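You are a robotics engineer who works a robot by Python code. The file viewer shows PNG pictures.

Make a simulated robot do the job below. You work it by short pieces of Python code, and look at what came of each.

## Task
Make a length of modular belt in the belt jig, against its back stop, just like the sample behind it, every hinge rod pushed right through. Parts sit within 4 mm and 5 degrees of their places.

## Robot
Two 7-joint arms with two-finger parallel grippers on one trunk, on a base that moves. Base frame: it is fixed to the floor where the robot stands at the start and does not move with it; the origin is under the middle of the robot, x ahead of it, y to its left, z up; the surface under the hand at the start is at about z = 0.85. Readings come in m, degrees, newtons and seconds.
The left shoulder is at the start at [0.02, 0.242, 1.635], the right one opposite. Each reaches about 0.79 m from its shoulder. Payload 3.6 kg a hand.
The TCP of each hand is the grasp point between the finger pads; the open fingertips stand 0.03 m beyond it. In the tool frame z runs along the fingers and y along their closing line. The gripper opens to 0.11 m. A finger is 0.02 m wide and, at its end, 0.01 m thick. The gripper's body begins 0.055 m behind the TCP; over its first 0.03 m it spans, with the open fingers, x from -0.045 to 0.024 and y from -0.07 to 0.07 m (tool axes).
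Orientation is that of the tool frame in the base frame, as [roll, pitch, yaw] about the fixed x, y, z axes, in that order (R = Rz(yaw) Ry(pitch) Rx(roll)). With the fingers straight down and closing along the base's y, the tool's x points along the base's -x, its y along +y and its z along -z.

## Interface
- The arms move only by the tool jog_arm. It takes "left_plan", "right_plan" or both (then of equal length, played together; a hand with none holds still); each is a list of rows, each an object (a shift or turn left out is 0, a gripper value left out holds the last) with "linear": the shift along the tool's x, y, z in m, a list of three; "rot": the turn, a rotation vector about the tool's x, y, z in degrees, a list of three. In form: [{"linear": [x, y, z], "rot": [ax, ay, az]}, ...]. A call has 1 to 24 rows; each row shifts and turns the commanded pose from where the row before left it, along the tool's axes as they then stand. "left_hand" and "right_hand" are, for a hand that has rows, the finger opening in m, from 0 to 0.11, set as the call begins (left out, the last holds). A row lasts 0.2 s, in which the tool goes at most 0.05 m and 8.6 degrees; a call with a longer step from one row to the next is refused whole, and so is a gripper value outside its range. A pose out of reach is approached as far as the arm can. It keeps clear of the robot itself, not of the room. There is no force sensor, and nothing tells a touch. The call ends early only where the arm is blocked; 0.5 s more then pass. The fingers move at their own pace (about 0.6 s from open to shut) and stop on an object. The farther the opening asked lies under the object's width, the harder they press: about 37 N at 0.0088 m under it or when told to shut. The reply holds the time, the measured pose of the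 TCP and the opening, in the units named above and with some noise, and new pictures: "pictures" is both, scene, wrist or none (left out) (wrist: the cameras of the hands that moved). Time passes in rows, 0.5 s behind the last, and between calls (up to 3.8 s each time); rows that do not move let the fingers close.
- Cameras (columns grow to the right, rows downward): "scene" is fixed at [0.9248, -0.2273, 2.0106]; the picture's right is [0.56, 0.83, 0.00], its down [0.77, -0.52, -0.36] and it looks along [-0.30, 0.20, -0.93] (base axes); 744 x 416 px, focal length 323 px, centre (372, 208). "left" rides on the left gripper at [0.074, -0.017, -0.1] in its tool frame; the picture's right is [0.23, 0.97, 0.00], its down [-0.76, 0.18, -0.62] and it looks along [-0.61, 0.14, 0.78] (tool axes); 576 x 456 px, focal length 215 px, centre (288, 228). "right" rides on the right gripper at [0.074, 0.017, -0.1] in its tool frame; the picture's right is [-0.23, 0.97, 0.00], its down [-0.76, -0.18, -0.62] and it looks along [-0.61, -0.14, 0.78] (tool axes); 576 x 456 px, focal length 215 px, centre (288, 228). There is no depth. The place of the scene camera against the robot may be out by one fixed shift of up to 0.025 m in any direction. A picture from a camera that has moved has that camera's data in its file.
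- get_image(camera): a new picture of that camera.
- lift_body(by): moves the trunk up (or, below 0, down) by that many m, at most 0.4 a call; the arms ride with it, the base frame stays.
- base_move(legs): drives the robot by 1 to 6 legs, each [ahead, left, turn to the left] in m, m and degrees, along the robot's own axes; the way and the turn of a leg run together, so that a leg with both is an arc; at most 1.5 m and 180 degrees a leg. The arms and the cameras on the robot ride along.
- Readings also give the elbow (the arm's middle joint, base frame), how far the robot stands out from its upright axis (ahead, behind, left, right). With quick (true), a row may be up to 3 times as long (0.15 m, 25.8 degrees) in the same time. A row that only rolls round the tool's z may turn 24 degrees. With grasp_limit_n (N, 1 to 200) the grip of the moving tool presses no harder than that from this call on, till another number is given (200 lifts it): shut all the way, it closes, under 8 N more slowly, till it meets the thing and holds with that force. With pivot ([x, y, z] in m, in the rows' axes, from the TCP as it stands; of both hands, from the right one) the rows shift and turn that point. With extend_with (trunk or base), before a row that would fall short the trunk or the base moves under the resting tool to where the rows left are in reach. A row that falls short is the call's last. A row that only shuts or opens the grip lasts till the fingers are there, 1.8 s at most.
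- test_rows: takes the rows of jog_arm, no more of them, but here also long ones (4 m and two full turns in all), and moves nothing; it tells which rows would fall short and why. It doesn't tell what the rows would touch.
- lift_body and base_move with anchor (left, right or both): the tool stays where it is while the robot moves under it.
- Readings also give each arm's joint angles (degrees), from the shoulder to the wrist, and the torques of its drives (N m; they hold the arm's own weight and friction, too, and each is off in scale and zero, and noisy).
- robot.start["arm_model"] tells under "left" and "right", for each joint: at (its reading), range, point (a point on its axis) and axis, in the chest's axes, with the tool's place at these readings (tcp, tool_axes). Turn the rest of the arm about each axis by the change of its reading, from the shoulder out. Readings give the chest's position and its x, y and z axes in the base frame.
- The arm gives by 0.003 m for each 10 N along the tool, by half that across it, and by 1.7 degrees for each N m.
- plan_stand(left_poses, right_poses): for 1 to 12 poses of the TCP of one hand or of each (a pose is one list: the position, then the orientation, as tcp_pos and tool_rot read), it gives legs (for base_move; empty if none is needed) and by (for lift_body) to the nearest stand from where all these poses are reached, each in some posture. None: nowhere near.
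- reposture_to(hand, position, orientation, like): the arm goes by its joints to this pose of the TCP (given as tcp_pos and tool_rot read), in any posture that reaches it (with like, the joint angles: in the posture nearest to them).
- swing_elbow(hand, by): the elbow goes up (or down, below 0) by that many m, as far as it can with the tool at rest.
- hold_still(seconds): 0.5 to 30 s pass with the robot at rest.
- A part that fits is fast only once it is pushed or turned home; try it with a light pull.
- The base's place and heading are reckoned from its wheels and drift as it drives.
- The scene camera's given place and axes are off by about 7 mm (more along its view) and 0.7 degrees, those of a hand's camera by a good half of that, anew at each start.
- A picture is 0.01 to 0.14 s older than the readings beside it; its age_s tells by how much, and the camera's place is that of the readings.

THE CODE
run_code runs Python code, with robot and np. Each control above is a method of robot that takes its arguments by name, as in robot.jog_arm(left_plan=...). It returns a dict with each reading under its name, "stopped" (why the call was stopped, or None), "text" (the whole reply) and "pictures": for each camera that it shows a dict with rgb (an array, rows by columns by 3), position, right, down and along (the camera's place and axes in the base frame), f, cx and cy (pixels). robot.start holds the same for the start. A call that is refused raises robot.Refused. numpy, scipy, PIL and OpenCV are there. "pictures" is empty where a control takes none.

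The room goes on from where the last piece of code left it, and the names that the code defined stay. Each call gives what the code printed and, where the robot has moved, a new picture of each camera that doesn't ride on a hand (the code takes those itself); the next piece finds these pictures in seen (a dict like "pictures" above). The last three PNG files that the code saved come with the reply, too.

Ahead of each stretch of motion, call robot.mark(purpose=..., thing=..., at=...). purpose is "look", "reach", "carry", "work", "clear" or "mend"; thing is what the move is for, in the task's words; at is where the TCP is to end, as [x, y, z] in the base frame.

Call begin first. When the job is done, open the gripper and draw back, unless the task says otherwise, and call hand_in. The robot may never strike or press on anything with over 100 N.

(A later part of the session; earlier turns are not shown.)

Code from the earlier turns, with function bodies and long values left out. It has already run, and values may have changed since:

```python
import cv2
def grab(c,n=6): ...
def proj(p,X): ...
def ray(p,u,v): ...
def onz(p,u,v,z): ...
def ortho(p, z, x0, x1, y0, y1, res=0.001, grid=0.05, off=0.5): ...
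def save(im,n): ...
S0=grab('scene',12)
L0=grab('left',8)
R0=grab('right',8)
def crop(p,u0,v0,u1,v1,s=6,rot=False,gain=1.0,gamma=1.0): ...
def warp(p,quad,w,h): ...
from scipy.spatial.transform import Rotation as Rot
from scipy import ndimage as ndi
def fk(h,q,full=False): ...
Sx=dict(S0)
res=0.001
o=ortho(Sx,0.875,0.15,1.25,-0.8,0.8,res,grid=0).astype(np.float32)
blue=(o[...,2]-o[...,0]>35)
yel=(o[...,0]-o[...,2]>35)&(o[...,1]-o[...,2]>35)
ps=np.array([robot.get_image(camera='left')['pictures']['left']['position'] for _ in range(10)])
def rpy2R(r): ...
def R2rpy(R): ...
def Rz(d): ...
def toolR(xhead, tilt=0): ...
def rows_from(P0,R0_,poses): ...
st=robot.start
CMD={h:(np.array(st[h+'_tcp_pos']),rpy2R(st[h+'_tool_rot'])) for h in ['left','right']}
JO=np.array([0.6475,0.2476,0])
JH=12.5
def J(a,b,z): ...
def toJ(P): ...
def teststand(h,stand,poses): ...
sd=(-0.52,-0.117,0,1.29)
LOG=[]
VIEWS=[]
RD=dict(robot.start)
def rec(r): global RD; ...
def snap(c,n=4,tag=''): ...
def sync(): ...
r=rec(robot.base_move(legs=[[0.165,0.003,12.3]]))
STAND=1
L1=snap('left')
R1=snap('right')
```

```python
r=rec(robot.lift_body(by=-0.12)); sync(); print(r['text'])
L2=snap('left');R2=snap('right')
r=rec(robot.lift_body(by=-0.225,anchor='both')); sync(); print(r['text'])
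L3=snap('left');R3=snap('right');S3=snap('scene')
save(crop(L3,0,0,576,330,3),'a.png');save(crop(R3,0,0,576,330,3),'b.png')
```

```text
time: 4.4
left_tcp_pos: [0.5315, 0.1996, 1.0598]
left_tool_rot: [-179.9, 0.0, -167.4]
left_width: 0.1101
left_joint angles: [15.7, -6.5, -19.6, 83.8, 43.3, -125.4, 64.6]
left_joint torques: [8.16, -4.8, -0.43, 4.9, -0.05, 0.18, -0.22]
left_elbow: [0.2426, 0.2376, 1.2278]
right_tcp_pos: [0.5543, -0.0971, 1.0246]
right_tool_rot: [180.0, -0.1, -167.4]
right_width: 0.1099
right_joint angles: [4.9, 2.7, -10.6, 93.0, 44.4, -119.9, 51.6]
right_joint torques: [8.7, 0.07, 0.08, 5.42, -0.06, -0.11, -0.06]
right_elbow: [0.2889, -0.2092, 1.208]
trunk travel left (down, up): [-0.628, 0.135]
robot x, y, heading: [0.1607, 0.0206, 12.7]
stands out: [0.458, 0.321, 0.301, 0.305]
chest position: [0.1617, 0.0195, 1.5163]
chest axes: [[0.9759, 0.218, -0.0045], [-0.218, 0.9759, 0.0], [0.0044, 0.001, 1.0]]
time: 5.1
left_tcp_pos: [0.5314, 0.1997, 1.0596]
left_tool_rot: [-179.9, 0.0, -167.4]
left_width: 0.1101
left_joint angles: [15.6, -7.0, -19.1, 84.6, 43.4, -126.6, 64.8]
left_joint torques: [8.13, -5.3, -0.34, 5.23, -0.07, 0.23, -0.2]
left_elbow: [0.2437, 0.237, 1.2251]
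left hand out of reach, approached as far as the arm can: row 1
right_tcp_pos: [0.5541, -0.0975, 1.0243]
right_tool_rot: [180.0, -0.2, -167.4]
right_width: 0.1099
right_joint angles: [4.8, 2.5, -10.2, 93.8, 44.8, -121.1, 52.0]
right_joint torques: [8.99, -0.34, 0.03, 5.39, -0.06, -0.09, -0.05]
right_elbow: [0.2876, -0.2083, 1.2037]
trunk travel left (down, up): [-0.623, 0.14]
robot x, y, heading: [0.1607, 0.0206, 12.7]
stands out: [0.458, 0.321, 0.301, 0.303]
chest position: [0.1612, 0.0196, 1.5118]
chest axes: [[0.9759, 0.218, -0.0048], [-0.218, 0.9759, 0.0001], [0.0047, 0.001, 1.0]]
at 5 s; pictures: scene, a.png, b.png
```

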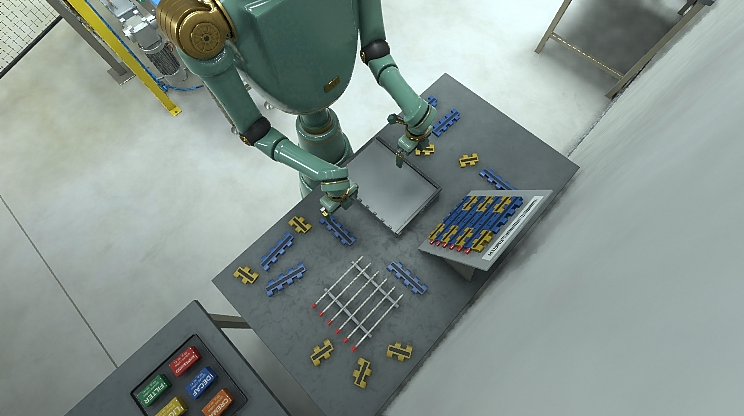

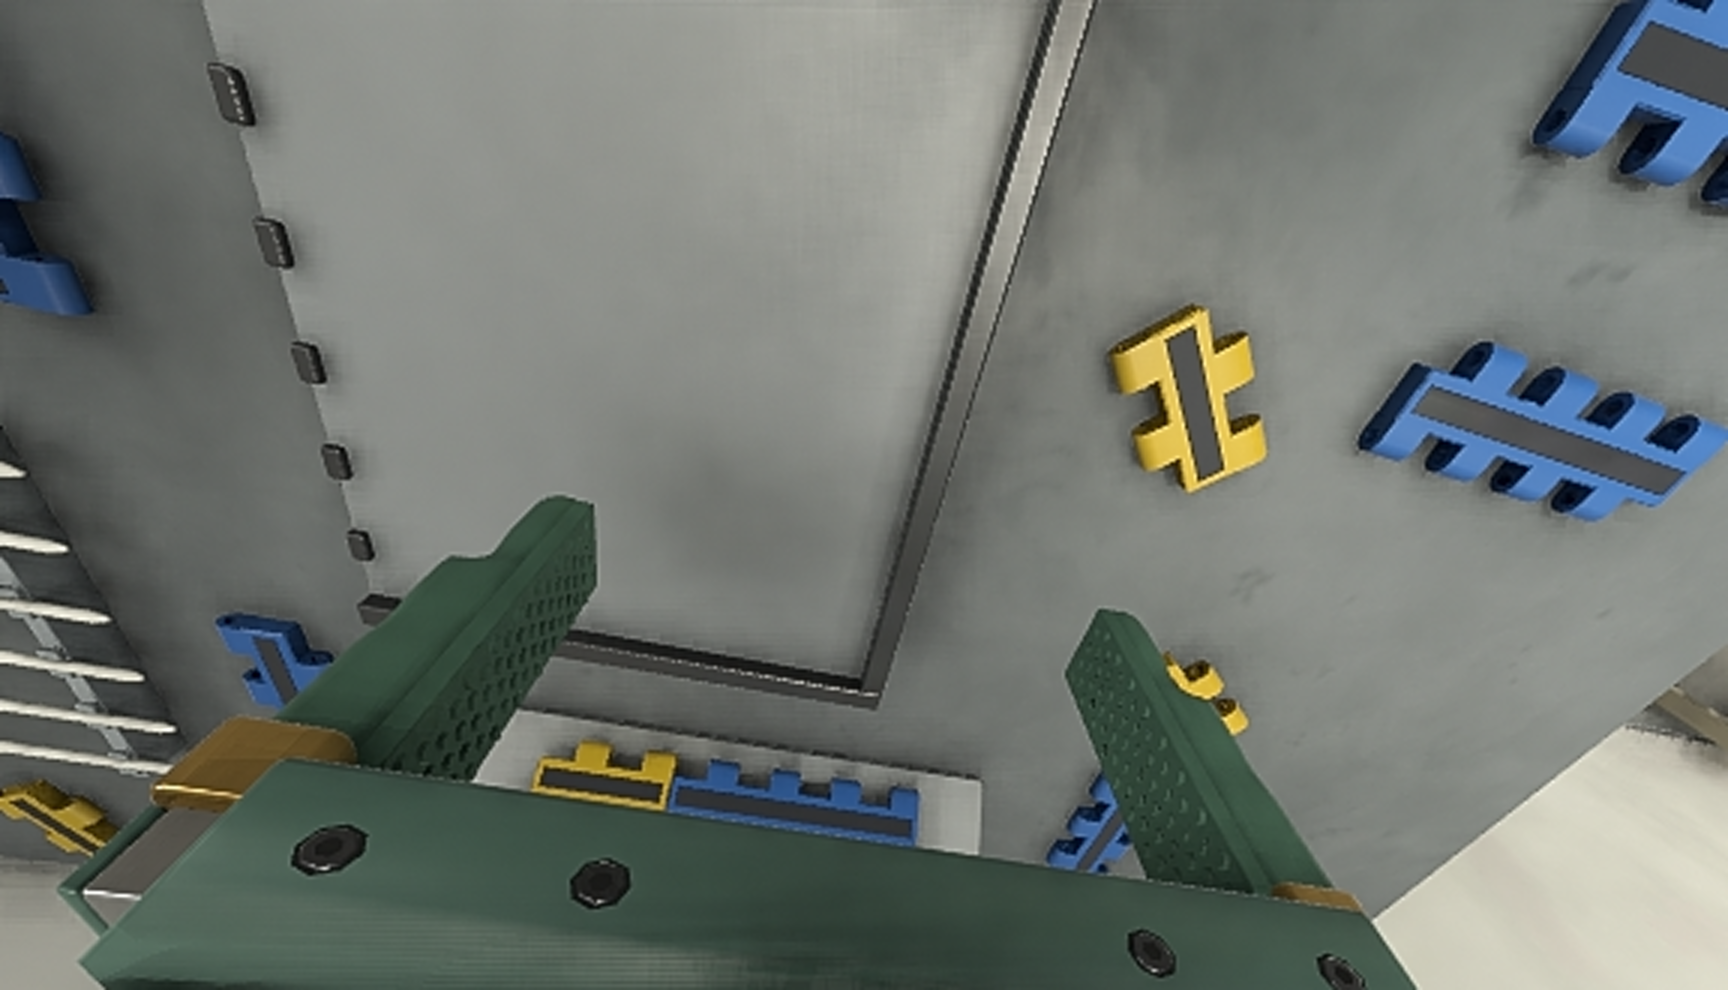

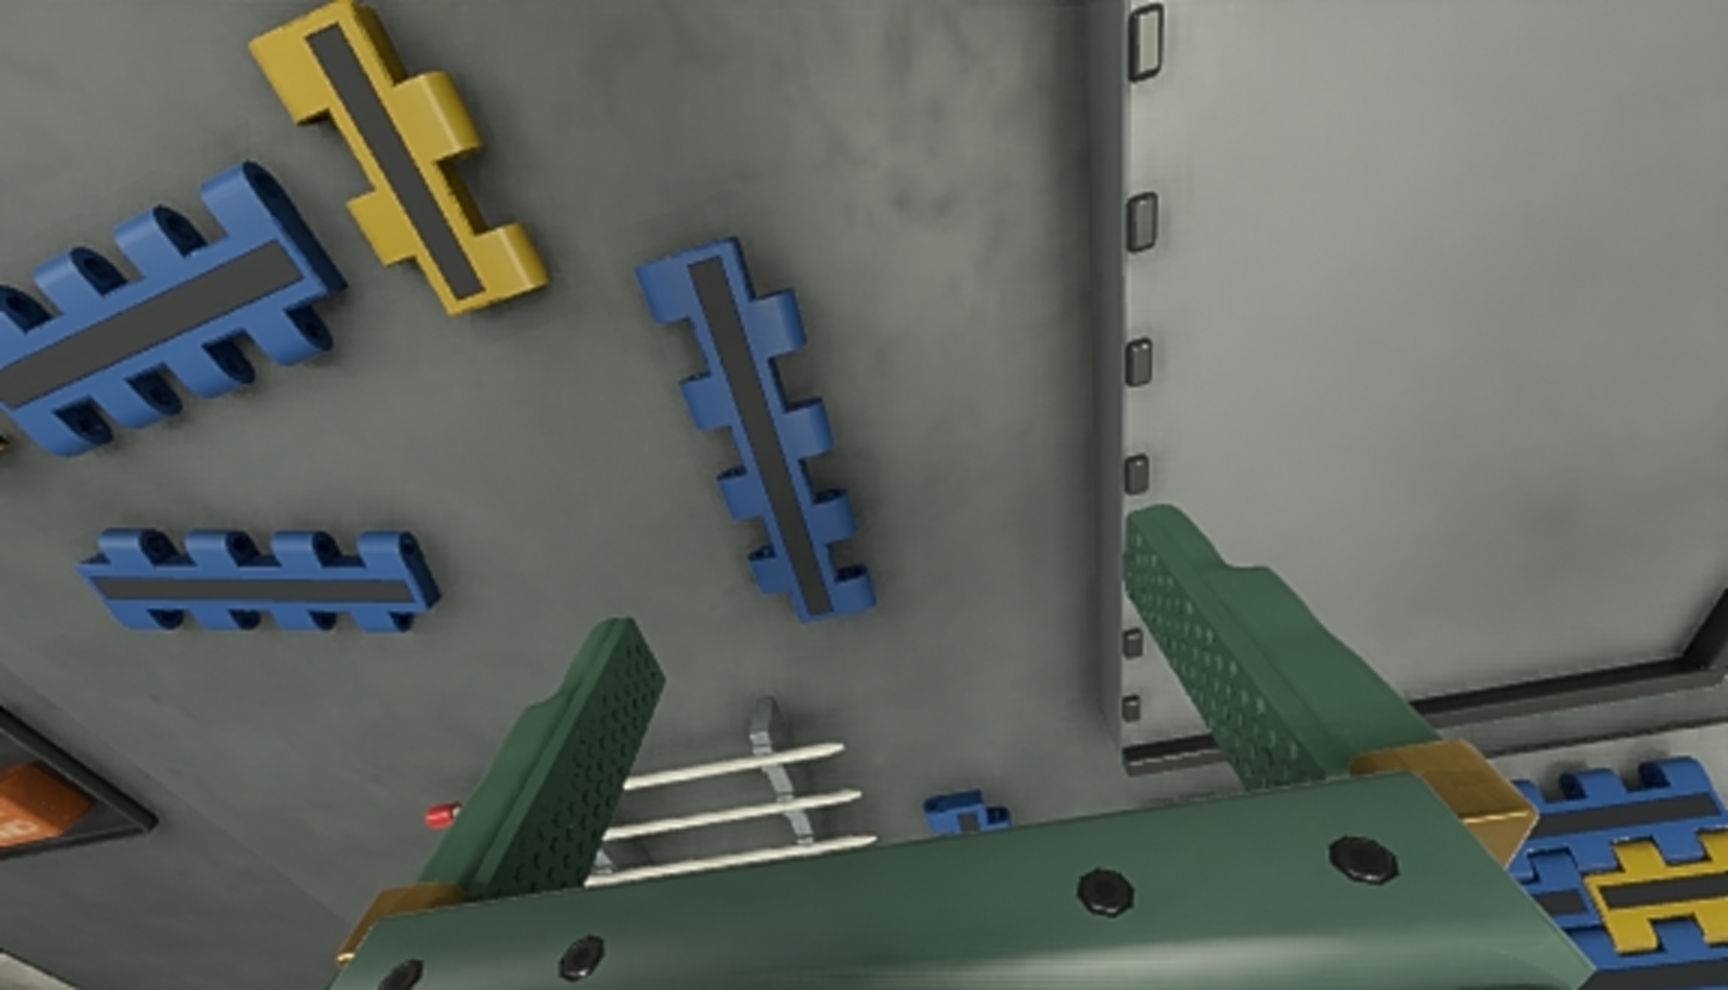

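```python
for p in VIEWS:
    if p['cam']!='scene':
        Rc=np.c_[p['right'],p['down'],p['along']]
        print(p['id'],p['cam'],np.round(p['R'].T@(p['position']-p['tcp']),4),np.round((p['R'].T@Rc).T.ravel(),4))
lib=r'''
import numpy as np, cv2
from scipy.spatial.transform import Rotation as Rot
from scipy.optimize import least_squares
from scipy import ndimage as ndi
DN=['one','k','g','e','p2','r','hs','sw','sm','st','W','Lp','hf','wf','Wi','hl','l0','ll','hb','wb']
def lin(**kw):
    v=np.zeros(len(DN))
    for n,c in kw.items(): v[DN.index(n)]+=c
    return v
ONE=lin(one=1)
def mod_edges(n,camloc,D):
    # local frame (v,u,z); returns list of (C(2,3,nd), toward_high(3), kind)
    E=[]; H=lin(r=2); h=2*D['r']
    def add(p,q,hi,kind): E.append((np.array([p,q]),np.array(hi,float),kind))
    ue=lin(k=n/2,sm=-1); sw=lin(sw=1)
    for s in (1,-1):
        vis=s*camloc[0]>D['sw']; z=H if vis else H+lin(st=1)
        add([s*sw,-ue,z],[s*sw,ue,z],[s,0,0],'strip')
        vis=s*camloc[1]>n/2*D['k']; z=H if vis else H+lin(st=1)
        add([-sw,s*ue,z],[sw,s*ue,z],[0,s,0],'send')
    p2=lin(p2=1); hs=lin(hs=1)
    for j in range(n):
        s=1 if j%2==0 else -1
        u0=lin(k=j-n/2,g=1) if j>0 else lin(k=-n/2,e=1)
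        u1=lin(k=j+1-n/2,g=-1) if j<n-1 else lin(k=n/2,e=-1)
        for u,sg,end in ((u0,-1,j==0),(u1,1,j==n-1)):
            add([(-s*hs if end else s*hs),u,H],[s*p2,u,H],[0,-sg,0],'end' if end else 'side')
        add([-s*hs,u0,H],[-s*hs,u1,H],[s,0,0],'spine')
        d=np.array([camloc[0]-s*D['p2'],camloc[2]-D['r']]); L=np.linalg.norm(d); b=np.arctan2(d[1],d[0])
        al=b-s*np.arccos(D['r']/L); 
        add([s*p2+lin(r=np.cos(al)),u0,lin(r=1+np.sin(al))],[s*p2+lin(r=np.cos(al)),u1,lin(r=1+np.sin(al))],[-np.cos(al),0,-np.sin(al)],'tip')
    return E
def jig_edges(camloc,D):
    E=[]; Z=0*ONE
    def add(p,q,hi,kind): E.append((np.array([p,q]),np.array(hi,float),kind))
    Lp=lin(Lp=-1); W=lin(W=-1)
    if camloc[1]<-0.01: add([Lp,Z,Z],[Z,Z,Z],[0,-1,0],'fence')
    elif camloc[1]>0.01: add([Lp,Z,lin(hf=1)],[Z,Z,lin(hf=1)],[0,-1,0],'fencetop')
    if camloc[0]<-0.01: add([Z,W,Z],[Z,Z,Z],[-1,0,0],'back')
    add([Lp,W,Z],[Lp,Z,Z],[1,0,0],'front')
    for i in range(7):
        a0=lin(l0=-1,p2=-2*i); 
        add([a0-0.027*ONE if i<6 else Lp,W,Z],[a0-0.011*ONE,W,Z],[0,1,0],'redge')
        Wi=lin(Wi=-1); zl=lin(hl=1)
        z=Z if camloc[1]>-D['Wi'] else zl
        add([a0-lin(ll=1),Wi,z],[a0+lin(ll=1),Wi,z],[0,1,0],'lug')
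        ac=-D['l0']-2*i*D['p2']
        for s in (1,-1):
            z=Z if s*(camloc[0]-ac)>D['ll'] else zl
            add([a0+s*lin(ll=1),Wi,z],[a0+s*lin(ll=1),W,z],[s,0,0],'lugend')
    return E
def chan(p,typ):
    key='ch'+typ
    if key not in p:
        I=p['rgb'].astype(np.float32)
        p[key]={'B':I[...,2]-I[...,0],'Y':0.5*(I[...,0]+I[...,1])-I[...,2],'J':I.mean(2)}[typ]
    return p[key]
def gmask(p):
    if 'mask' not in p:
        I=cv2.GaussianBlur(p['rgb'].astype(np.float32),(0,0),0.8)
        if p['cam']=='scene': m=(I[...,1]-I[...,0]>22)&(I[...,1]-I[...,2]>3)
        else: m=(I[...,1]-I[...,0]>14)&(I[...,1]-I[...,2]>7)
        m=ndi.binary_opening(m,iterations=1)
        m=m.astype(np.uint8)
        if p['cam']=='left': cv2.fillPoly(m,[np.array([[20,295],[50,258],[78,238],[118,242],[122,254],[428,295],[455,296],[500,368],[576,456],[0,456],[0,350]])],1)
        if p['cam']=='right': cv2.fillPoly(m,[np.array([[86,368],[112,314],[122,295],[152,293],[450,257],[455,248],[492,245],[512,268],[532,322],[576,380],[576,456],[30,456]])],1)
        p['mask']=ndi.binary_dilation(m,iterations=2)
    return p['mask']
def prj(c,X):
    d=(X-c[0])@c[1]
    return np.stack([c[3]+c[2]*d[...,0]/d[...,2],c[4]+c[2]*d[...,1]/d[...,2]],-1),d[...,2]
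def measure(p,c,P0,P1,hi,typ,w=2.5,trim=1.5,thr=6):
    (uv,z)=prj(c,np.array([P0,P1,(P0+P1)/2,(P0+P1)/2+hi*0.001]))
    if z.min()<0.03: return None
    d=uv[1]-uv[0]; L=np.linalg.norm(d)
    if L<2*trim+0.5: 
        if L<2.5: return None
        trim=L/2-0.25
    t=d/L; nr=np.array([-t[1],t[0]])
    if nr@(uv[3]-uv[2])<0: nr=-nr
    s=np.linspace(trim,L-trim,int(min(max(2,(L-2*trim)/1.0),300)))
    C=uv[0]+s[:,None]*t
    hh,ww=p['rgb'].shape[:2]
    ok=(C[:,0]>w+2)&(C[:,0]<ww-w-2)&(C[:,1]>w+2)&(C[:,1]<hh-w-2)
    C=C[ok];s=s[ok]
    if len(s)<2: return None
    ok=~gmask(p)[C[:,1].astype(int),C[:,0].astype(int)]
    C=C[ok];s=s[ok]
    if len(s)<2: return None
    o=np.arange(-w-0.75,w+0.76,0.25)
    G=(C[:,None,:]+o[None,:,None]*nr-0.5).astype(np.float32)
    pr=cv2.remap(chan(p,typ),G[...,0],G[...,1],cv2.INTER_CUBIC)
    g=pr[:,6:]-pr[:,:-6]; oo=o[3:-3]
    out=[]
    for idx in np.array_split(np.arange(len(s)),max(1,int(len(s)//10))):
        if s[idx[-1]]-s[idx[0]]>40: continue
        gm=g[idx].mean(0); i=np.argmax(gm)
        if i==0 or i==len(gm)-1 or gm[i]<thr: continue
        den=gm[i-1]-2*gm[i]+gm[i+1]
        off=oo[i]+0.25*0.5*(gm[i-1]-gm[i+1])/den
        out.append((C[idx].mean(0)+off*nr,min(1,len(idx)/10)**0.5,off,gm[i]))
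    return out
'''
open('vis.py','w').write(lib); exec(lib)
```

```text
1 left [ 0.0732 -0.0184 -0.099 ] [ 2.273e-01  9.738e-01 -5.000e-04 -7.626e-01  1.778e-01 -6.220e-01
 -6.056e-01  1.418e-01  7.830e-01]
2 right [ 0.0736  0.0169 -0.1007] [-2.260e-01  9.742e-01  5.000e-04 -7.617e-01 -1.764e-01 -6.234e-01
 -6.072e-01 -1.414e-01  7.819e-01]
3 left [ 0.0739 -0.0172 -0.0992] [ 2.266e-01  9.740e-01 -1.000e-04 -7.618e-01  1.772e-01 -6.230e-01
 -6.068e-01  1.413e-01  7.822e-01]
4 right [ 0.0746  0.016  -0.1009] [-0.2276  0.9738 -0.0017 -0.7595 -0.1786 -0.6254 -0.6094 -0.141   0.7802]
6 left [ 0.0747 -0.0186 -0.1003] [ 2.267e-01  9.740e-01 -6.000e-04 -7.613e-01  1.767e-01 -6.239e-01
 -6.076e-01  1.418e-01  7.816e-01]
7 right [ 0.0724  0.017  -0.1007] [-0.2273  0.9739 -0.001  -0.7609 -0.1782 -0.6239 -0.6078 -0.1411  0.7814]
8 left [ 0.0748 -0.0186 -0.1003] [ 2.267e-01  9.740e-01 -8.000e-04 -7.612e-01  1.766e-01 -6.239e-01
 -6.076e-01  1.419e-01  7.815e-01]
9 right [ 0.0725  0.017  -0.1005] [-2.276e-01  9.738e-01 -5.000e-04 -7.604e-01 -1.779e-01 -6.247e-01
 -6.084e-01 -1.418e-01  7.809e-01]
at 5 s; pictures: none, as the robot has not moved
```

```python
for p in VIEWS:
    if p['cam']!='scene': print(p['id'],p['cam'],p['position'],p['tcp'])
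ba=r'''
class World:
    def __init__(s):
        s.D=dict(one=1,k=0.019,g=0.0008,e=0.0004,p2=0.019,r=0.0075,hs=0.0105,sw=0.0055,sm=0.004,st=0.0005,W=0.236,Lp=0.3155,hf=0.012,wf=0.01,Wi=0.23,hl=0.005,l0=0.0265,ll=0.006,hb=0.012,wb=0.01)
        s.D0=dict(s.D)
        s.Z={'T':0.862,'P':0.90}; s.tilt=np.zeros(2)
        s.obj={}; s.cam={c:np.zeros(6) for c in ['left','right','scene']}
        s.stand={}; s.vn={}; s.meas={}; s.use={}
    def dv(s): return np.array([s.D[n] for n in DN])
    def campose(s,p,noise=True):
        R=np.c_[p['right'],p['down'],p['along']]; U,_,Vt=np.linalg.svd(R); R=U@Vt; t=p['position'].copy()
        c=s.cam[p['cam']]; t=t+R@c[:3]; R=R@Rot.from_rotvec(c[3:]).as_matrix()
        if p['cam']!='scene':
            if noise and p['id'] in s.vn:
                n=s.vn[p['id']]; t=t+n[:3]; R=Rot.from_rotvec(n[3:]).as_matrix()@R
            o=s.stand.get(p['stand'])
            if o is not None:
                Q=Rot.from_rotvec([0,0,o[2]]).as_matrix(); c0=np.array([0.5,0.1,0]); t=Q@(t-c0)+c0+[o[0],o[1],0]; R=Q@R
        return (t,R,p['f'],p['cx'],p['cy'])
    def pic(s,p,noise=True):
        c=s.campose(p,noise); q=dict(p); q['position']=c[0]; q['right'],q['down'],q['along']=c[1].T; return q
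    def opose(s,name):
        o=s.obj[name]; x,y,ps=o['p']; c,sn=np.cos(ps),np.sin(ps)
        return np.array([x,y,s.Z[o['z']]]),np.array([[c,-sn,0],[sn,c,0],[0,0,1]])
    def edges(s,name,c):
        t,R=s.opose(name); cl=R.T@(c[0]-t); ty=s.obj[name]['t']
        return (jig_edges(cl,s.D) if ty=='J' else mod_edges(8 if ty=='B' else 4,cl,s.D)),t,R
    def measure(s,p,names,w=2.5,kinds=None):
        c=s.campose(p); dv=s.dv(); M=[]
        for nm in names:
            E,t,R=s.edges(nm,c); ty=s.obj[nm]['t']
            for C,hi,kind in E:
                if kinds and kind not in kinds: continue
                if p['cam']=='scene' and kind not in('strip','send','tip','end','front','redge'): continue
                P=(C@dv)@R.T+t
                if p['cam']!='scene' and np.linalg.norm(P[0]-c[0])>0.62: continue
                m=measure(p,c,P[0],P[1],R@hi,ty,w=w)
                for q in (m or []): M.append((nm,C,q[0],q[1],kind,q[2]))
        s.meas[p['id']]=M; s.use[p['id']]=list(names)
        return len(M)
    def pack(s,vid):
        M=s.meas[vid]; names=sorted({m[0] for m in M})
        wk={'strip':1,'send':1,'side':0.6,'end':0.6,'spine':0.5,'tip':0.6,'fence':0.7,'fencetop':0.5,'back':0.7,'front':0.5,'redge':0.5,'lug':0.5,'lugend':0.5}
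        return names,np.array([names.index(m[0]) for m in M]),np.array([m[1] for m in M]),np.array([m[2] for m in M]),np.array([m[3]*wk[m[4]] for m in M])
    def vres(s,vid,pk,dv):
        names,oi,C,uv,w=pk; c=s.campose(VIEWS[vid])
        tr=[s.opose(n) for n in names]; T=np.array([a for a,b in tr])[oi]; R=np.array([b for a,b in tr])[oi]
        P=np.einsum('nij,nkj->nki',R,C@dv)+T[:,None]
        Q=(P-c[0])@c[1]; l=np.cross(Q[:,0],Q[:,1]); l/=np.linalg.norm(l[:,:2],axis=1)[:,None]
        return w*(l[:,0]*(uv[:,0]-c[3])+l[:,1]*(uv[:,1]-c[4])+l[:,2]*c[2])
    def solve(s,vids,objs=(),dims=(),zs=(),cams=(),stands=(),vn=True,sig=0.25,vs=(0.001,0.002),iters=6,verbose=True,extra=None):
        vids=[v for v in vids if len(s.meas.get(v,[]))>0]
        pk={v:s.pack(v) for v in vids}
        par=[]  # (container,key,prior mean,prior sd,affected views)
        for n in objs:
            for i in range(3): par.append((s.obj[n]['p'],i,s.obj[n]['p'][i],[0.02,0.02,0.2][i],[v for v in vids if n in pk[v][0]]))
        for n in dims: par.append((s.D,n,s.D0[n],0.003,vids))
        for n in zs: par.append((s.Z,n,s.Z[n],0.02,vids))
        for c in cams:
            for i in range(6): par.append((s.cam[c],i,0,(0.015 if i<3 else 0.01) if c=='scene' else (0.003 if i<3 else 0.005),[v for v in vids if VIEWS[v]['cam']==c]))
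        for k in stands:
            s.stand.setdefault(k,np.zeros(3))
            for i in range(3): par.append((s.stand[k],i,0,0.01,[v for v in vids if VIEWS[v]['stand']==k]))
        if vn:
            for v in (vids if vn is True else vn):
                if VIEWS[v]['cam']=='scene': continue
                s.vn.setdefault(v,np.zeros(6))
                for i in range(6): par.append((s.vn[v],i,0,vs[i//3],[v]))
        off={};n=0
        for v in vids: off[v]=slice(n,n+len(pk[v][1])); n+=len(pk[v][1])
        for it in range(iters):
            dv=s.dv(); r=np.concatenate([s.vres(v,pk[v],dv) for v in vids]); Jm=np.zeros((n,len(par)))
            for j,(co,k,m,sd,vv) in enumerate(par):
                co[k]+=1e-6; d2=s.dv()
                for v in vv: Jm[off[v],j]=(s.vres(v,pk[v],d2)-r[off[v]])/1e-6
                co[k]-=1e-6
            sc=max(sig*1.5,1.5*np.median(np.abs(r))*1.48)
            w=1/(1+(r/sc)**2)/sig**2
            A=Jm.T@(Jm*w[:,None])+np.diag([1/q[3]**2 for q in par]); g=Jm.T@(w*r)+np.array([(q[0][q[1]]-q[2])/q[3]**2 for q in par])
            if extra is not None:
                re=extra(); Je=np.zeros((len(re),len(par)))
                for j,(co,k,m,sd,vv) in enumerate(par):
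                    if any(co is x for x in s.cam.values()):
                        co[k]+=1e-6; Je[:,j]=(extra()-re)/1e-6; co[k]-=1e-6
                A+=Je.T@Je; g+=Je.T@re
            d=-np.linalg.solve(A,g)
            for j,q in enumerate(par): q[0][q[1]]+=d[j]
        s.sd=np.sqrt(np.diag(np.linalg.inv(A))); s.par=par
        r=np.concatenate([s.vres(v,pk[v],s.dv()) for v in vids])
        if verbose: print('n',n,'med',round(float(np.median(np.abs(r))),3),{v:round(float(np.median(np.abs(r[off[v]]))),2) for v in vids})
    def draw(s,p,names,box=None,sc=3,gamma=0.8):
        u0,v0,u1,v1=box or (0,0,p['rgb'].shape[1],330 if p['cam']!='scene' else 416)
        im=crop(p,u0,v0,u1,v1,sc,gamma=gamma).copy(); c=s.campose(p); dv=s.dv()
        for nm in names:
            E,t,R=s.edges(nm,c)
            for C,hi,kind in E:
                uv,z=prj(c,(C@dv)@R.T+t)
                if z.min()<0.02 or np.abs(uv).max()>3000: continue
                q=((uv-[u0,v0])*sc-0.5)*16
                cv2.line(im,tuple(q[0].astype(int).tolist()),tuple(q[1].astype(int).tolist()),(255,0,0),1,cv2.LINE_AA,4)
        return im
'''
open('ba.py','w').write(ba); exec(ba)
Wd=World()
init={'B1':(0.4316,0.4881,99.7),'B2':(0.3251,0.4532,102.5),'B3':(0.76,0.484,11.6),'B4':(0.5254,-0.3604,106.3),'B5':(0.5792,-0.1394,12.2),'B6':(0.6307,-0.3837,88.5),'B7':(0.862,-0.0301,13.5),
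'Y1':(0.487,0.3324,52.8),'Y2':(0.6241,0.4482,65.7),'Y3':(0.542,-0.491,23),'Y4':(0.4859,-0.244,14.7),'Y5':(0.9023,-0.3972,88.7),'Y6':(1.0229,-0.3221,122.8),'Y7':(1.0384,-0.1894,39.3)}
for n,(x,y,h) in init.items(): Wd.obj[n]={'t':n[0],'z':'T','p':np.array([x,y,np.radians(h-90)])}
Wd.obj['J']={'t':'J','z':'P','p':np.array([0.6475,0.2476,np.radians(12.5)])}
Wd.cam['scene'][:3]=np.c_[S0['right'],S0['down'],S0['along']].T@[0.02,-0.005,0]
ALL=list(Wd.obj)
save(Wd.draw(L1,ALL),'a.png');save(Wd.draw(R1,ALL),'b.png');save(Wd.draw(S0,ALL,(200,60,600,416),4),'c.png')
```

```text
1 left [0.3268 0.0769 1.28  ] [0.4    0.0955 1.181 ]
2 right [ 0.2866 -0.1816  1.2455] [ 0.3602 -0.1985  1.1448]
3 left [0.46   0.1657 1.28  ] [0.5284 0.1984 1.1808]
4 right [ 0.4784 -0.0973  1.2454] [ 0.5545 -0.0967  1.1444]
6 left [0.4626 0.1653 1.1601] [0.5315 0.1996 1.0598]
7 right [ 0.4801 -0.0963  1.1254] [ 0.5543 -0.0971  1.0246]
8 left [0.4624 0.1654 1.1599] [0.5314 0.1997 1.0596]
9 right [ 0.48   -0.0966  1.1251] [ 0.5541 -0.0975  1.0243]
at 5 s; pictures: a.png, b.png, c.png
```

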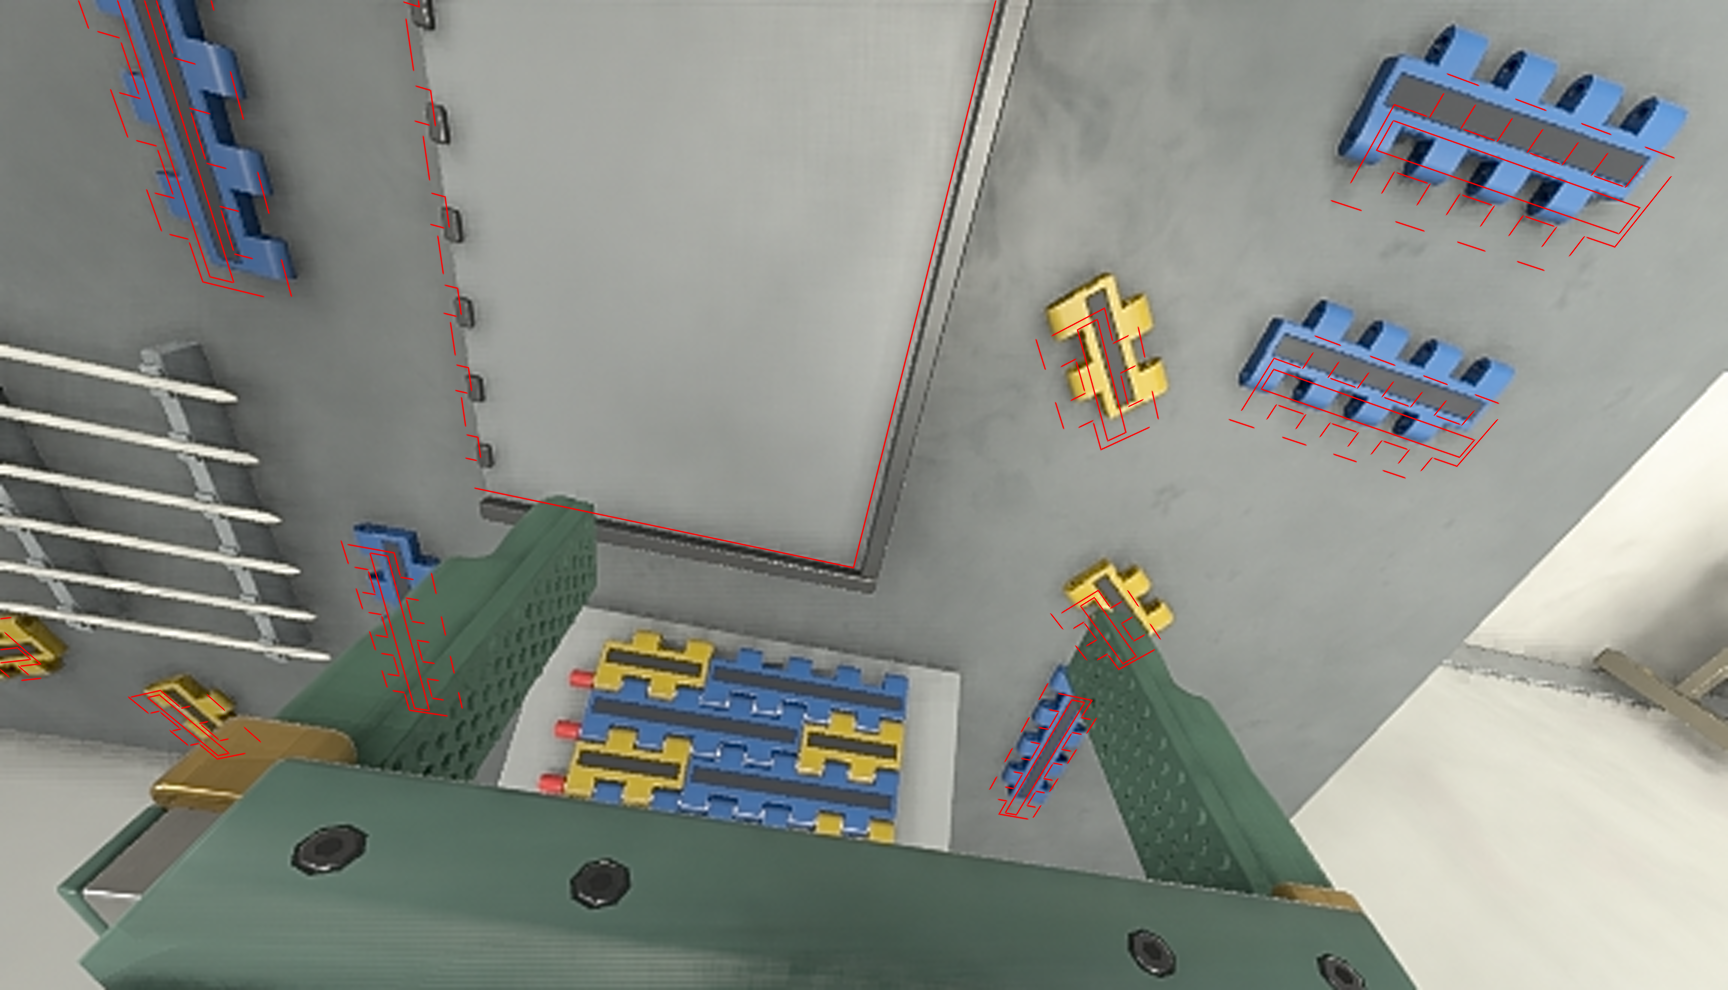

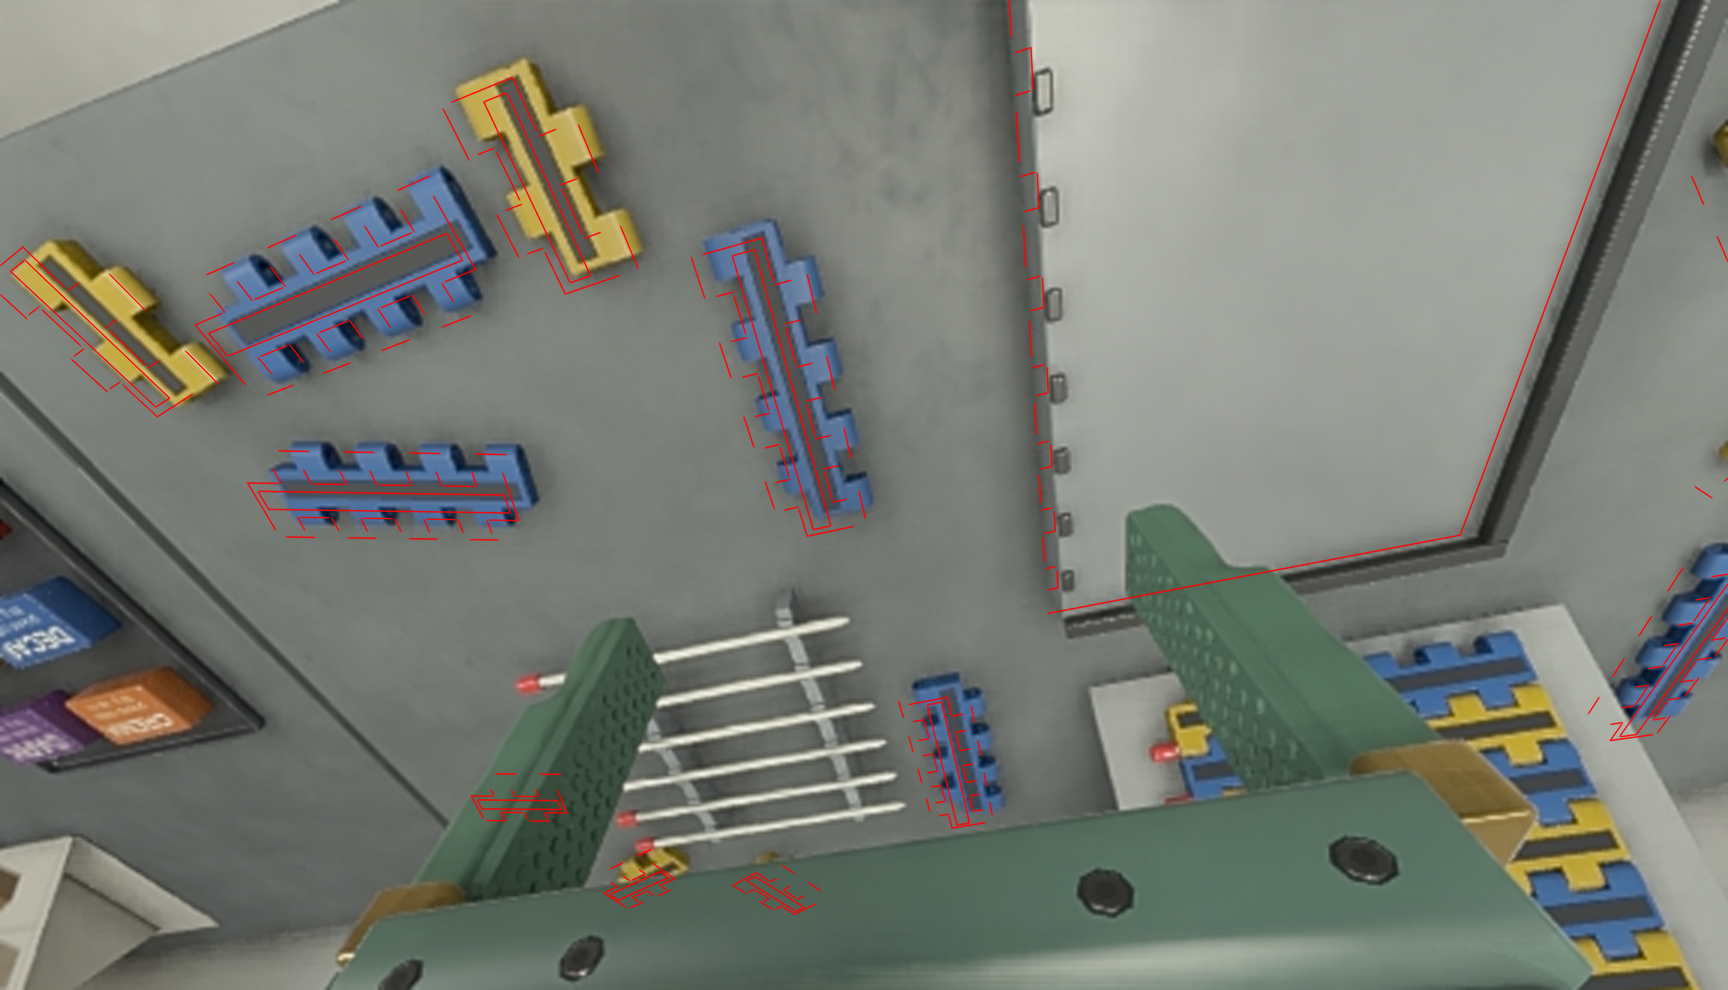

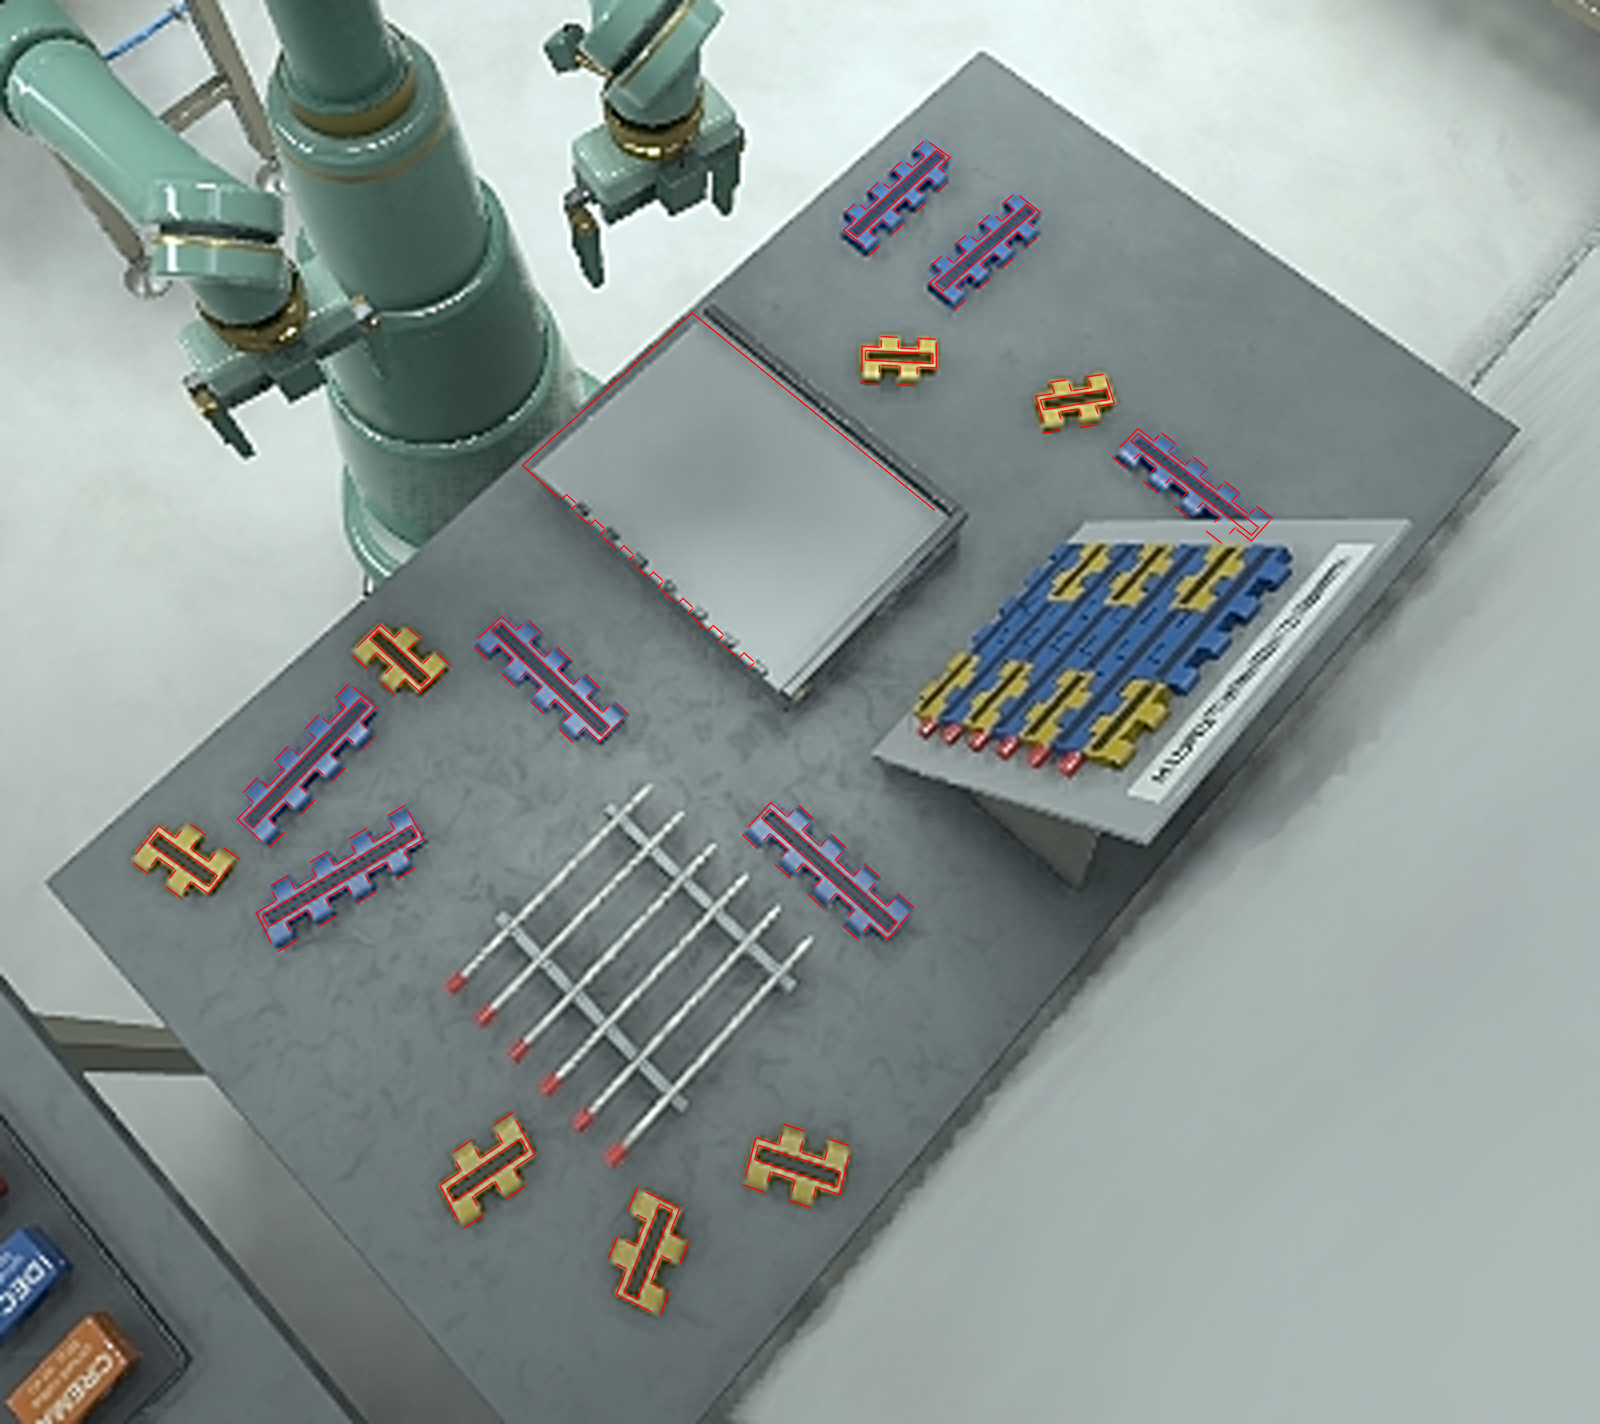

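```python
def coarse(p,name,rng=0.02,step=0.001,angs=(-3,-1.5,0,1.5,3),blur=0.8):
    s=Wd; c=s.campose(p); E,t,R=s.edges(name,c); dv=s.dv(); ty=s.obj[name]['t']
    pts=[];his=[];tans=[]
    for C,hi,kind in E:
        P=C@dv; L=np.linalg.norm(P[1]-P[0]); n=max(1,int(L/(0.008 if ty!='J' else 0.015)))
        for f in (np.arange(n)+0.5)/n: pts.append(P[0]+f*(P[1]-P[0])); his.append(hi); tans.append((P[1]-P[0])/L)
    pts=np.array(pts);his=np.array(his);tans=np.array(tans)
    I=cv2.GaussianBlur(chan(p,ty),(0,0),blur); gx=cv2.Sobel(I,cv2.CV_32F,1,0)/8; gy=cv2.Sobel(I,cv2.CV_32F,0,1)/8
    m=gmask(p); gx[m]=0; gy[m]=0
    g=np.arange(-rng,rng+1e-9,step); DX,DY=np.meshgrid(g,g); dd=np.c_[DX.ravel(),DY.ravel(),0*DX.ravel()]
    best=(-1e9,)
    for a in angs:
        R2=Rz(a)@R; P=pts@R2.T+t
        u0,z=prj(c,P); 
        if z.min()<0.02: return None
        u1,_=prj(c,P+0.001*tans@R2.T); u2,_=prj(c,P+0.001*his@R2.T)
        tt=u1-u0; tt/=np.linalg.norm(tt,axis=1)[:,None]; nr=np.c_[-tt[:,1],tt[:,0]]; nr*=np.sign(((u2-u0)*nr).sum(1))[:,None]
        uv,_=prj(c,P[None]+dd[:,None]); uv=(uv-0.5).astype(np.float32)
        sc=cv2.remap(gx,uv[...,0],uv[...,1],cv2.INTER_LINEAR)*nr[:,0]+cv2.remap(gy,uv[...,0],uv[...,1],cv2.INTER_LINEAR)*nr[:,1]
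        sc=np.clip(sc,-15,15).mean(1); i=np.argmax(sc)
        if sc[i]>best[0]: best=(sc[i],dd[i,0],dd[i,1],np.radians(a))
    return best
def lock(p,names,rng=0.02,thr=4.0,keep=False,verbose=True,angs=(-3,-1.5,0,1.5,3)):
    M=[];out={}
    for nm in names:
        o=Wd.obj[nm]; p0=o['p'].copy()
        if p['cam']!='scene' and np.linalg.norm(Wd.opose(nm)[0]-p['position'])>0.62: continue
        b=coarse(p,nm,rng,step=max(0.0005,rng/20),angs=angs if o['t']!='J' else (-0.5,0,0.5))
        if b is None or b[0]<thr: continue
        o['p']+=b[1:]
        ok=True
        for w in (3,2):
            if Wd.measure(p,[nm],w=w)<6: ok=False;break
            Wd.solve([p['id']],objs=[nm],vn=False,iters=3,verbose=False)
        if ok:
            M+=Wd.meas[p['id']]; out[nm]=(o['p'].copy(),b[0],len(Wd.meas[p['id']]))
            if verbose: print(p['id'],nm,round(b[0],1),len(Wd.meas[p['id']]),np.round((o['p']-p0)*[1000,1000,57.3],1))
        if not keep or not ok: o['p'][:]=p0
    Wd.meas[p['id']]=M; Wd.use[p['id']]=list(out)
    return out
for v in [0,1,2,3,4,6,7]:
    lock(VIEWS[v],ALL,rng=0.025 if v else 0.012)
```

```text
0 B1 10.3 15 [-0.6  2.  -0.2]
0 B2 10.3 14 [-0.2 -1.4 -0.2]
0 B3 7.8 15 [ 1.7 -0.3  0.3]
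0 B4 9.9 18 [ 0.2 -0.4 -0.1]
0 B5 10.0 18 [ 1.1  0.4 -0. ]
0 B6 9.8 20 [ 0.4  0.7 -0.5]
0 B7 9.1 18 [0.3 0.4 0.1]
0 Y1 10.9 8 [-0.5 -0.2 -4.1]
0 Y2 11.2 8 [-0.4  0.3 -4.2]
0 Y3 12.4 10 [ 0.2 -0.3 -1.4]
0 Y4 11.4 10 [-0.2  0.  -2.6]
0 Y5 12.2 10 [ 0.2  0.1 -1.7]
0 Y6 12.2 12 [ 0.4  0.  -0.8]
0 Y7 12.2 10 [-0.  -0.  -1.2]
0 J 14.6 12 [10.   4.6 -0.2]
1 B1 13.6 44 [-15.1 -13.4   0.3]
1 B2 14.6 51 [-12.1 -15.6   0.2]
1 B5 8.6 28 [-13.    0.5   0.4]
1 Y1 14.8 22 [-15.1 -10.    1.1]
1 Y4 14.4 25 [-12.6   1.1  -0.7]
1 J 13.9 68 [-0.3  0.4  0.1]
2 B4 9.2 32 [-12.3   4.7  -0.1]
2 B5 13.3 44 [-14.6   1.5   0.3]
2 B6 10.2 42 [-14.6   7.2  -0.5]
2 Y3 6.5 11 [-11.2   7.4  -4.4]
2 Y4 14.5 24 [-13.6   2.3  -0.9]
3 B1 14.2 46 [-16.8 -11.3   0.8]
3 B2 13.8 51 [-13.2 -13.8   0.8]
3 B3 9.2 28 [-21.5  -4.6   1.3]
3 B5 8.5 35 [-10.5   4.4   0.8]
3 B7 4.2 12 [-14.6   7.7   0.6]
3 Y1 14.7 24 [-15.8  -6.7   1.6]
3 Y2 10.6 14 [-20.7  -5.9  -0. ]
3 J 6.5 46 [-0.5  5.2  0.7]
4 B4 13.0 51 [-4.8  9.4  0.7]
4 B5 13.4 50 [-8.6  6.1  0.9]
4 B6 12.5 46 [-7.4 12.7 -0.1]
4 B7 11.3 37 [-16.    8.8   0.9]
4 Y3 13.6 28 [-3.4 14.5  1.3]
4 Y4 14.4 30 [-5.9  6.6  0. ]
4 J 8.8 48 [1.3 9.8 0.6]
6 B1 13.7 51 [-15.3 -13.7   0.8]
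6 B7 4.1 13 [-16.4   9.1   0.4]
6 Y1 14.6 26 [-14.2  -7.4   1.8]
6 J 5.2 38 [-0.3  4.7  0.7]
7 B4 10.1 39 [-4.6 10.7  0.8]
7 B5 11.3 51 [-10.2   6.3   0.9]
7 B6 11.3 47 [-9.3 16.6  0.3]
7 Y4 12.0 37 [-6.2  8.1  0. ]
7 J 5.3 31 [-0.6  7.7  0.3]
at 5 s; pictures: none, as the robot has not moved
```

```python
MOUNT={'left':(np.array([0.074,-0.0172,-0.1]),np.array([[0.2268,0.9739,0],[-0.7615,0.1773,-0.6234],[-0.6071,0.1414,0.7819]]).T),
       'right':(np.array([0.074,0.0172,-0.1]),np.array([[-0.2268,0.9739,0],[-0.7615,-0.1773,-0.6234],[-0.6071,-0.1414,0.7819]]).T)}
for h in MOUNT:
    U,_,Vt=np.linalg.svd(MOUNT[h][1]); MOUNT[h]=(MOUNT[h][0],U@Vt)
def mount(h):
    t,R=MOUNT[h]; c=Wd.cam[h]; return (t+R@c[:3],R@Rot.from_rotvec(c[3:]).as_matrix(),214.6,288,228)
TIPS={'left':[([0.01,-0.055,0.03],(197.9,168.1)),([-0.01,-0.055,0.03],(199.1,195.5)),([0.01,0.055,0.03],(366.6,203.1)),([-0.01,0.055,0.03],(355.0,224.3))],
      'right':[([0.01,-0.055,0.03],(210.5,206.0)),([-0.01,-0.055,0.03],(222.0,227.0)),([0.01,0.055,0.03],(375.5,171.0)),([-0.01,0.055,0.03],(375.3,197.5))]}
def tipres():
    return np.concatenate([(prj(mount(h),np.array([a for a,b in TIPS[h]]))[0]-np.array([b for a,b in TIPS[h]])).ravel() for h in TIPS])
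print(np.round(tipres().reshape(-1,2),1))
VS=[0,1,2,3,4,6,7]
DM=['k','g','e','p2','r','hs','sw','sm','st','W','Lp','Wi','l0','ll']
def show():
    print({k:round(v*1000,2) for k,v in Wd.D.items() if k!='one'}); print({k:round(v,4) for k,v in Wd.Z.items()})
    for c in Wd.cam: print(c,np.round(Wd.cam[c][:3]*1000,1),np.round(np.degrees(Wd.cam[c][3:]),2))
    print({k:np.round(v*[1000,1000,57.3],2) for k,v in Wd.stand.items()})
Wd.solve(VS,objs=ALL,dims=DM,zs=['T','P'],cams=['left','right','scene'],stands=[0],iters=10)
show(); print(np.round(tipres().reshape(-1,2),1))
for k in range(2):
    for v in VS: Wd.measure(VIEWS[v],[n for n in ALL if not(v==0 and n=='B3')],w=2)
    Wd.solve(VS,objs=ALL,dims=DM,zs=['T','P'],cams=['left','right','scene'],stands=[0],iters=5)
show(); print(np.round(tipres().reshape(-1,2),1))
for v in VS[1:]: print(v,np.round(Wd.vn[v][:3]*1000,1),np.round(np.degrees(Wd.vn[v][3:]),2))
save(Wd.draw(L2,ALL),'a.png');save(Wd.draw(R2,ALL),'b.png')
```

```text
[[ 8.6 -2. ]
 [ 7.5 -2.1]
 [ 0.9 -2.9]
 [ 0.6 -1.9]
 [-2.  -5.8]
 [-1.6 -4.6]
 [-6.  -4.9]
 [-5.9 -4.1]]
n 1468 med 0.06 {0: 0.09, 1: 0.05, 2: 0.07, 3: 0.05, 4: 0.06, 6: 0.04, 7: 0.08}
{'k': np.float64(18.89), 'g': np.float64(0.34), 'e': np.float64(-0.01), 'p2': np.float64(19.01), 'r': np.float64(6.32), 'hs': np.float64(11.57), 'sw': np.float64(5.66), 'sm': np.float64(4.64), 'st': np.float64(-0.02), 'W': np.float64(236.25), 'Lp': np.float64(319.39), 'hf': 12.0, 'wf': 10.0, 'Wi': np.float64(229.3), 'hl': 5.0, 'l0': np.float64(27.19), 'll': np.float64(6.2), 'hb': 12.0, 'wb': 10.0}
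{'T': np.float64(0.8571), 'P': np.float64(0.8961)}
left [-0.   1.9  1.2] [0.07 0.05 0.17]
right [-1.7  0.3  0.1] [-0.06 -0.35 -0.05]
scene [6.8 4.7 3.5] [-0.4  -0.21 -0.75]
{0: array([0.25, 3.16, 0.5 ])}
[[ 7.6 -5. ]
 [ 6.6 -4.7]
 [ 1.2 -5.7]
 [ 0.9 -4.4]
 [ 1.9 -6.4]
 [ 2.1 -5.3]
 [-1.6 -5.8]
 [-1.8 -4.8]]
n 1608 med 0.06 {0: 0.1, 1: 0.05, 2: 0.07, 3: 0.05, 4: 0.06, 6: 0.06, 7: 0.07}
n 1615 med 0.06 {0: 0.1, 1: 0.05, 2: 0.07, 3: 0.05, 4: 0.06, 6: 0.06, 7: 0.07}
{'k': np.float64(18.84), 'g': np.float64(0.3), 'e': np.float64(0.1), 'p2': np.float64(18.9), 'r': np.float64(6.38), 'hs': np.float64(11.57), 'sw': np.float64(5.68), 'sm': np.float64(4.53), 'st': np.float64(-0.14), 'W': np.float64(236.02), 'Lp': np.float64(319.56), 'hf': 12.0, 'wf': 10.0, 'Wi': np.float64(229.34), 'hl': 5.0, 'l0': np.float64(27.39), 'll': np.float64(6.57), 'hb': 12.0, 'wb': 10.0}
{'T': np.float64(0.8574), 'P': np.float64(0.896)}
left [0.6 1.  0.3] [0.1  0.09 0.11]
right [-1.2 -0.7 -0.4] [-0.09 -0.36 -0.1 ]
scene [5.4 5.6 5. ] [-0.29 -0.16 -0.81]
{0: array([0.57, 3.15, 0.5 ])}
[[ 6.9 -3.3]
 [ 6.  -3.2]
 [-0.3 -4.2]
 [-0.5 -3.1]
 [ 1.5 -5. ]
 [ 1.6 -4.1]
 [-2.7 -3.9]
 [-2.8 -3.2]]
1 [-0.3  0.1 -0.5] [-0.07  0.02  0.05]
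2 [ 0.3 -0.  -0.1] [-0.01  0.08 -0.04]
3 [ 0.6 -0.2 -0.1] [ 0.09 -0.05 -0.03]
4 [-0.1  0.4 -0.5] [-0.06 -0.01  0.02]
6 [-0.2  0.3  0.6] [-0.    0.06 -0.02]
7 [-0.3 -0.6  0.6] [ 0.03 -0.08  0.  ]
at 5 s; pictures: a.png, b.png
```

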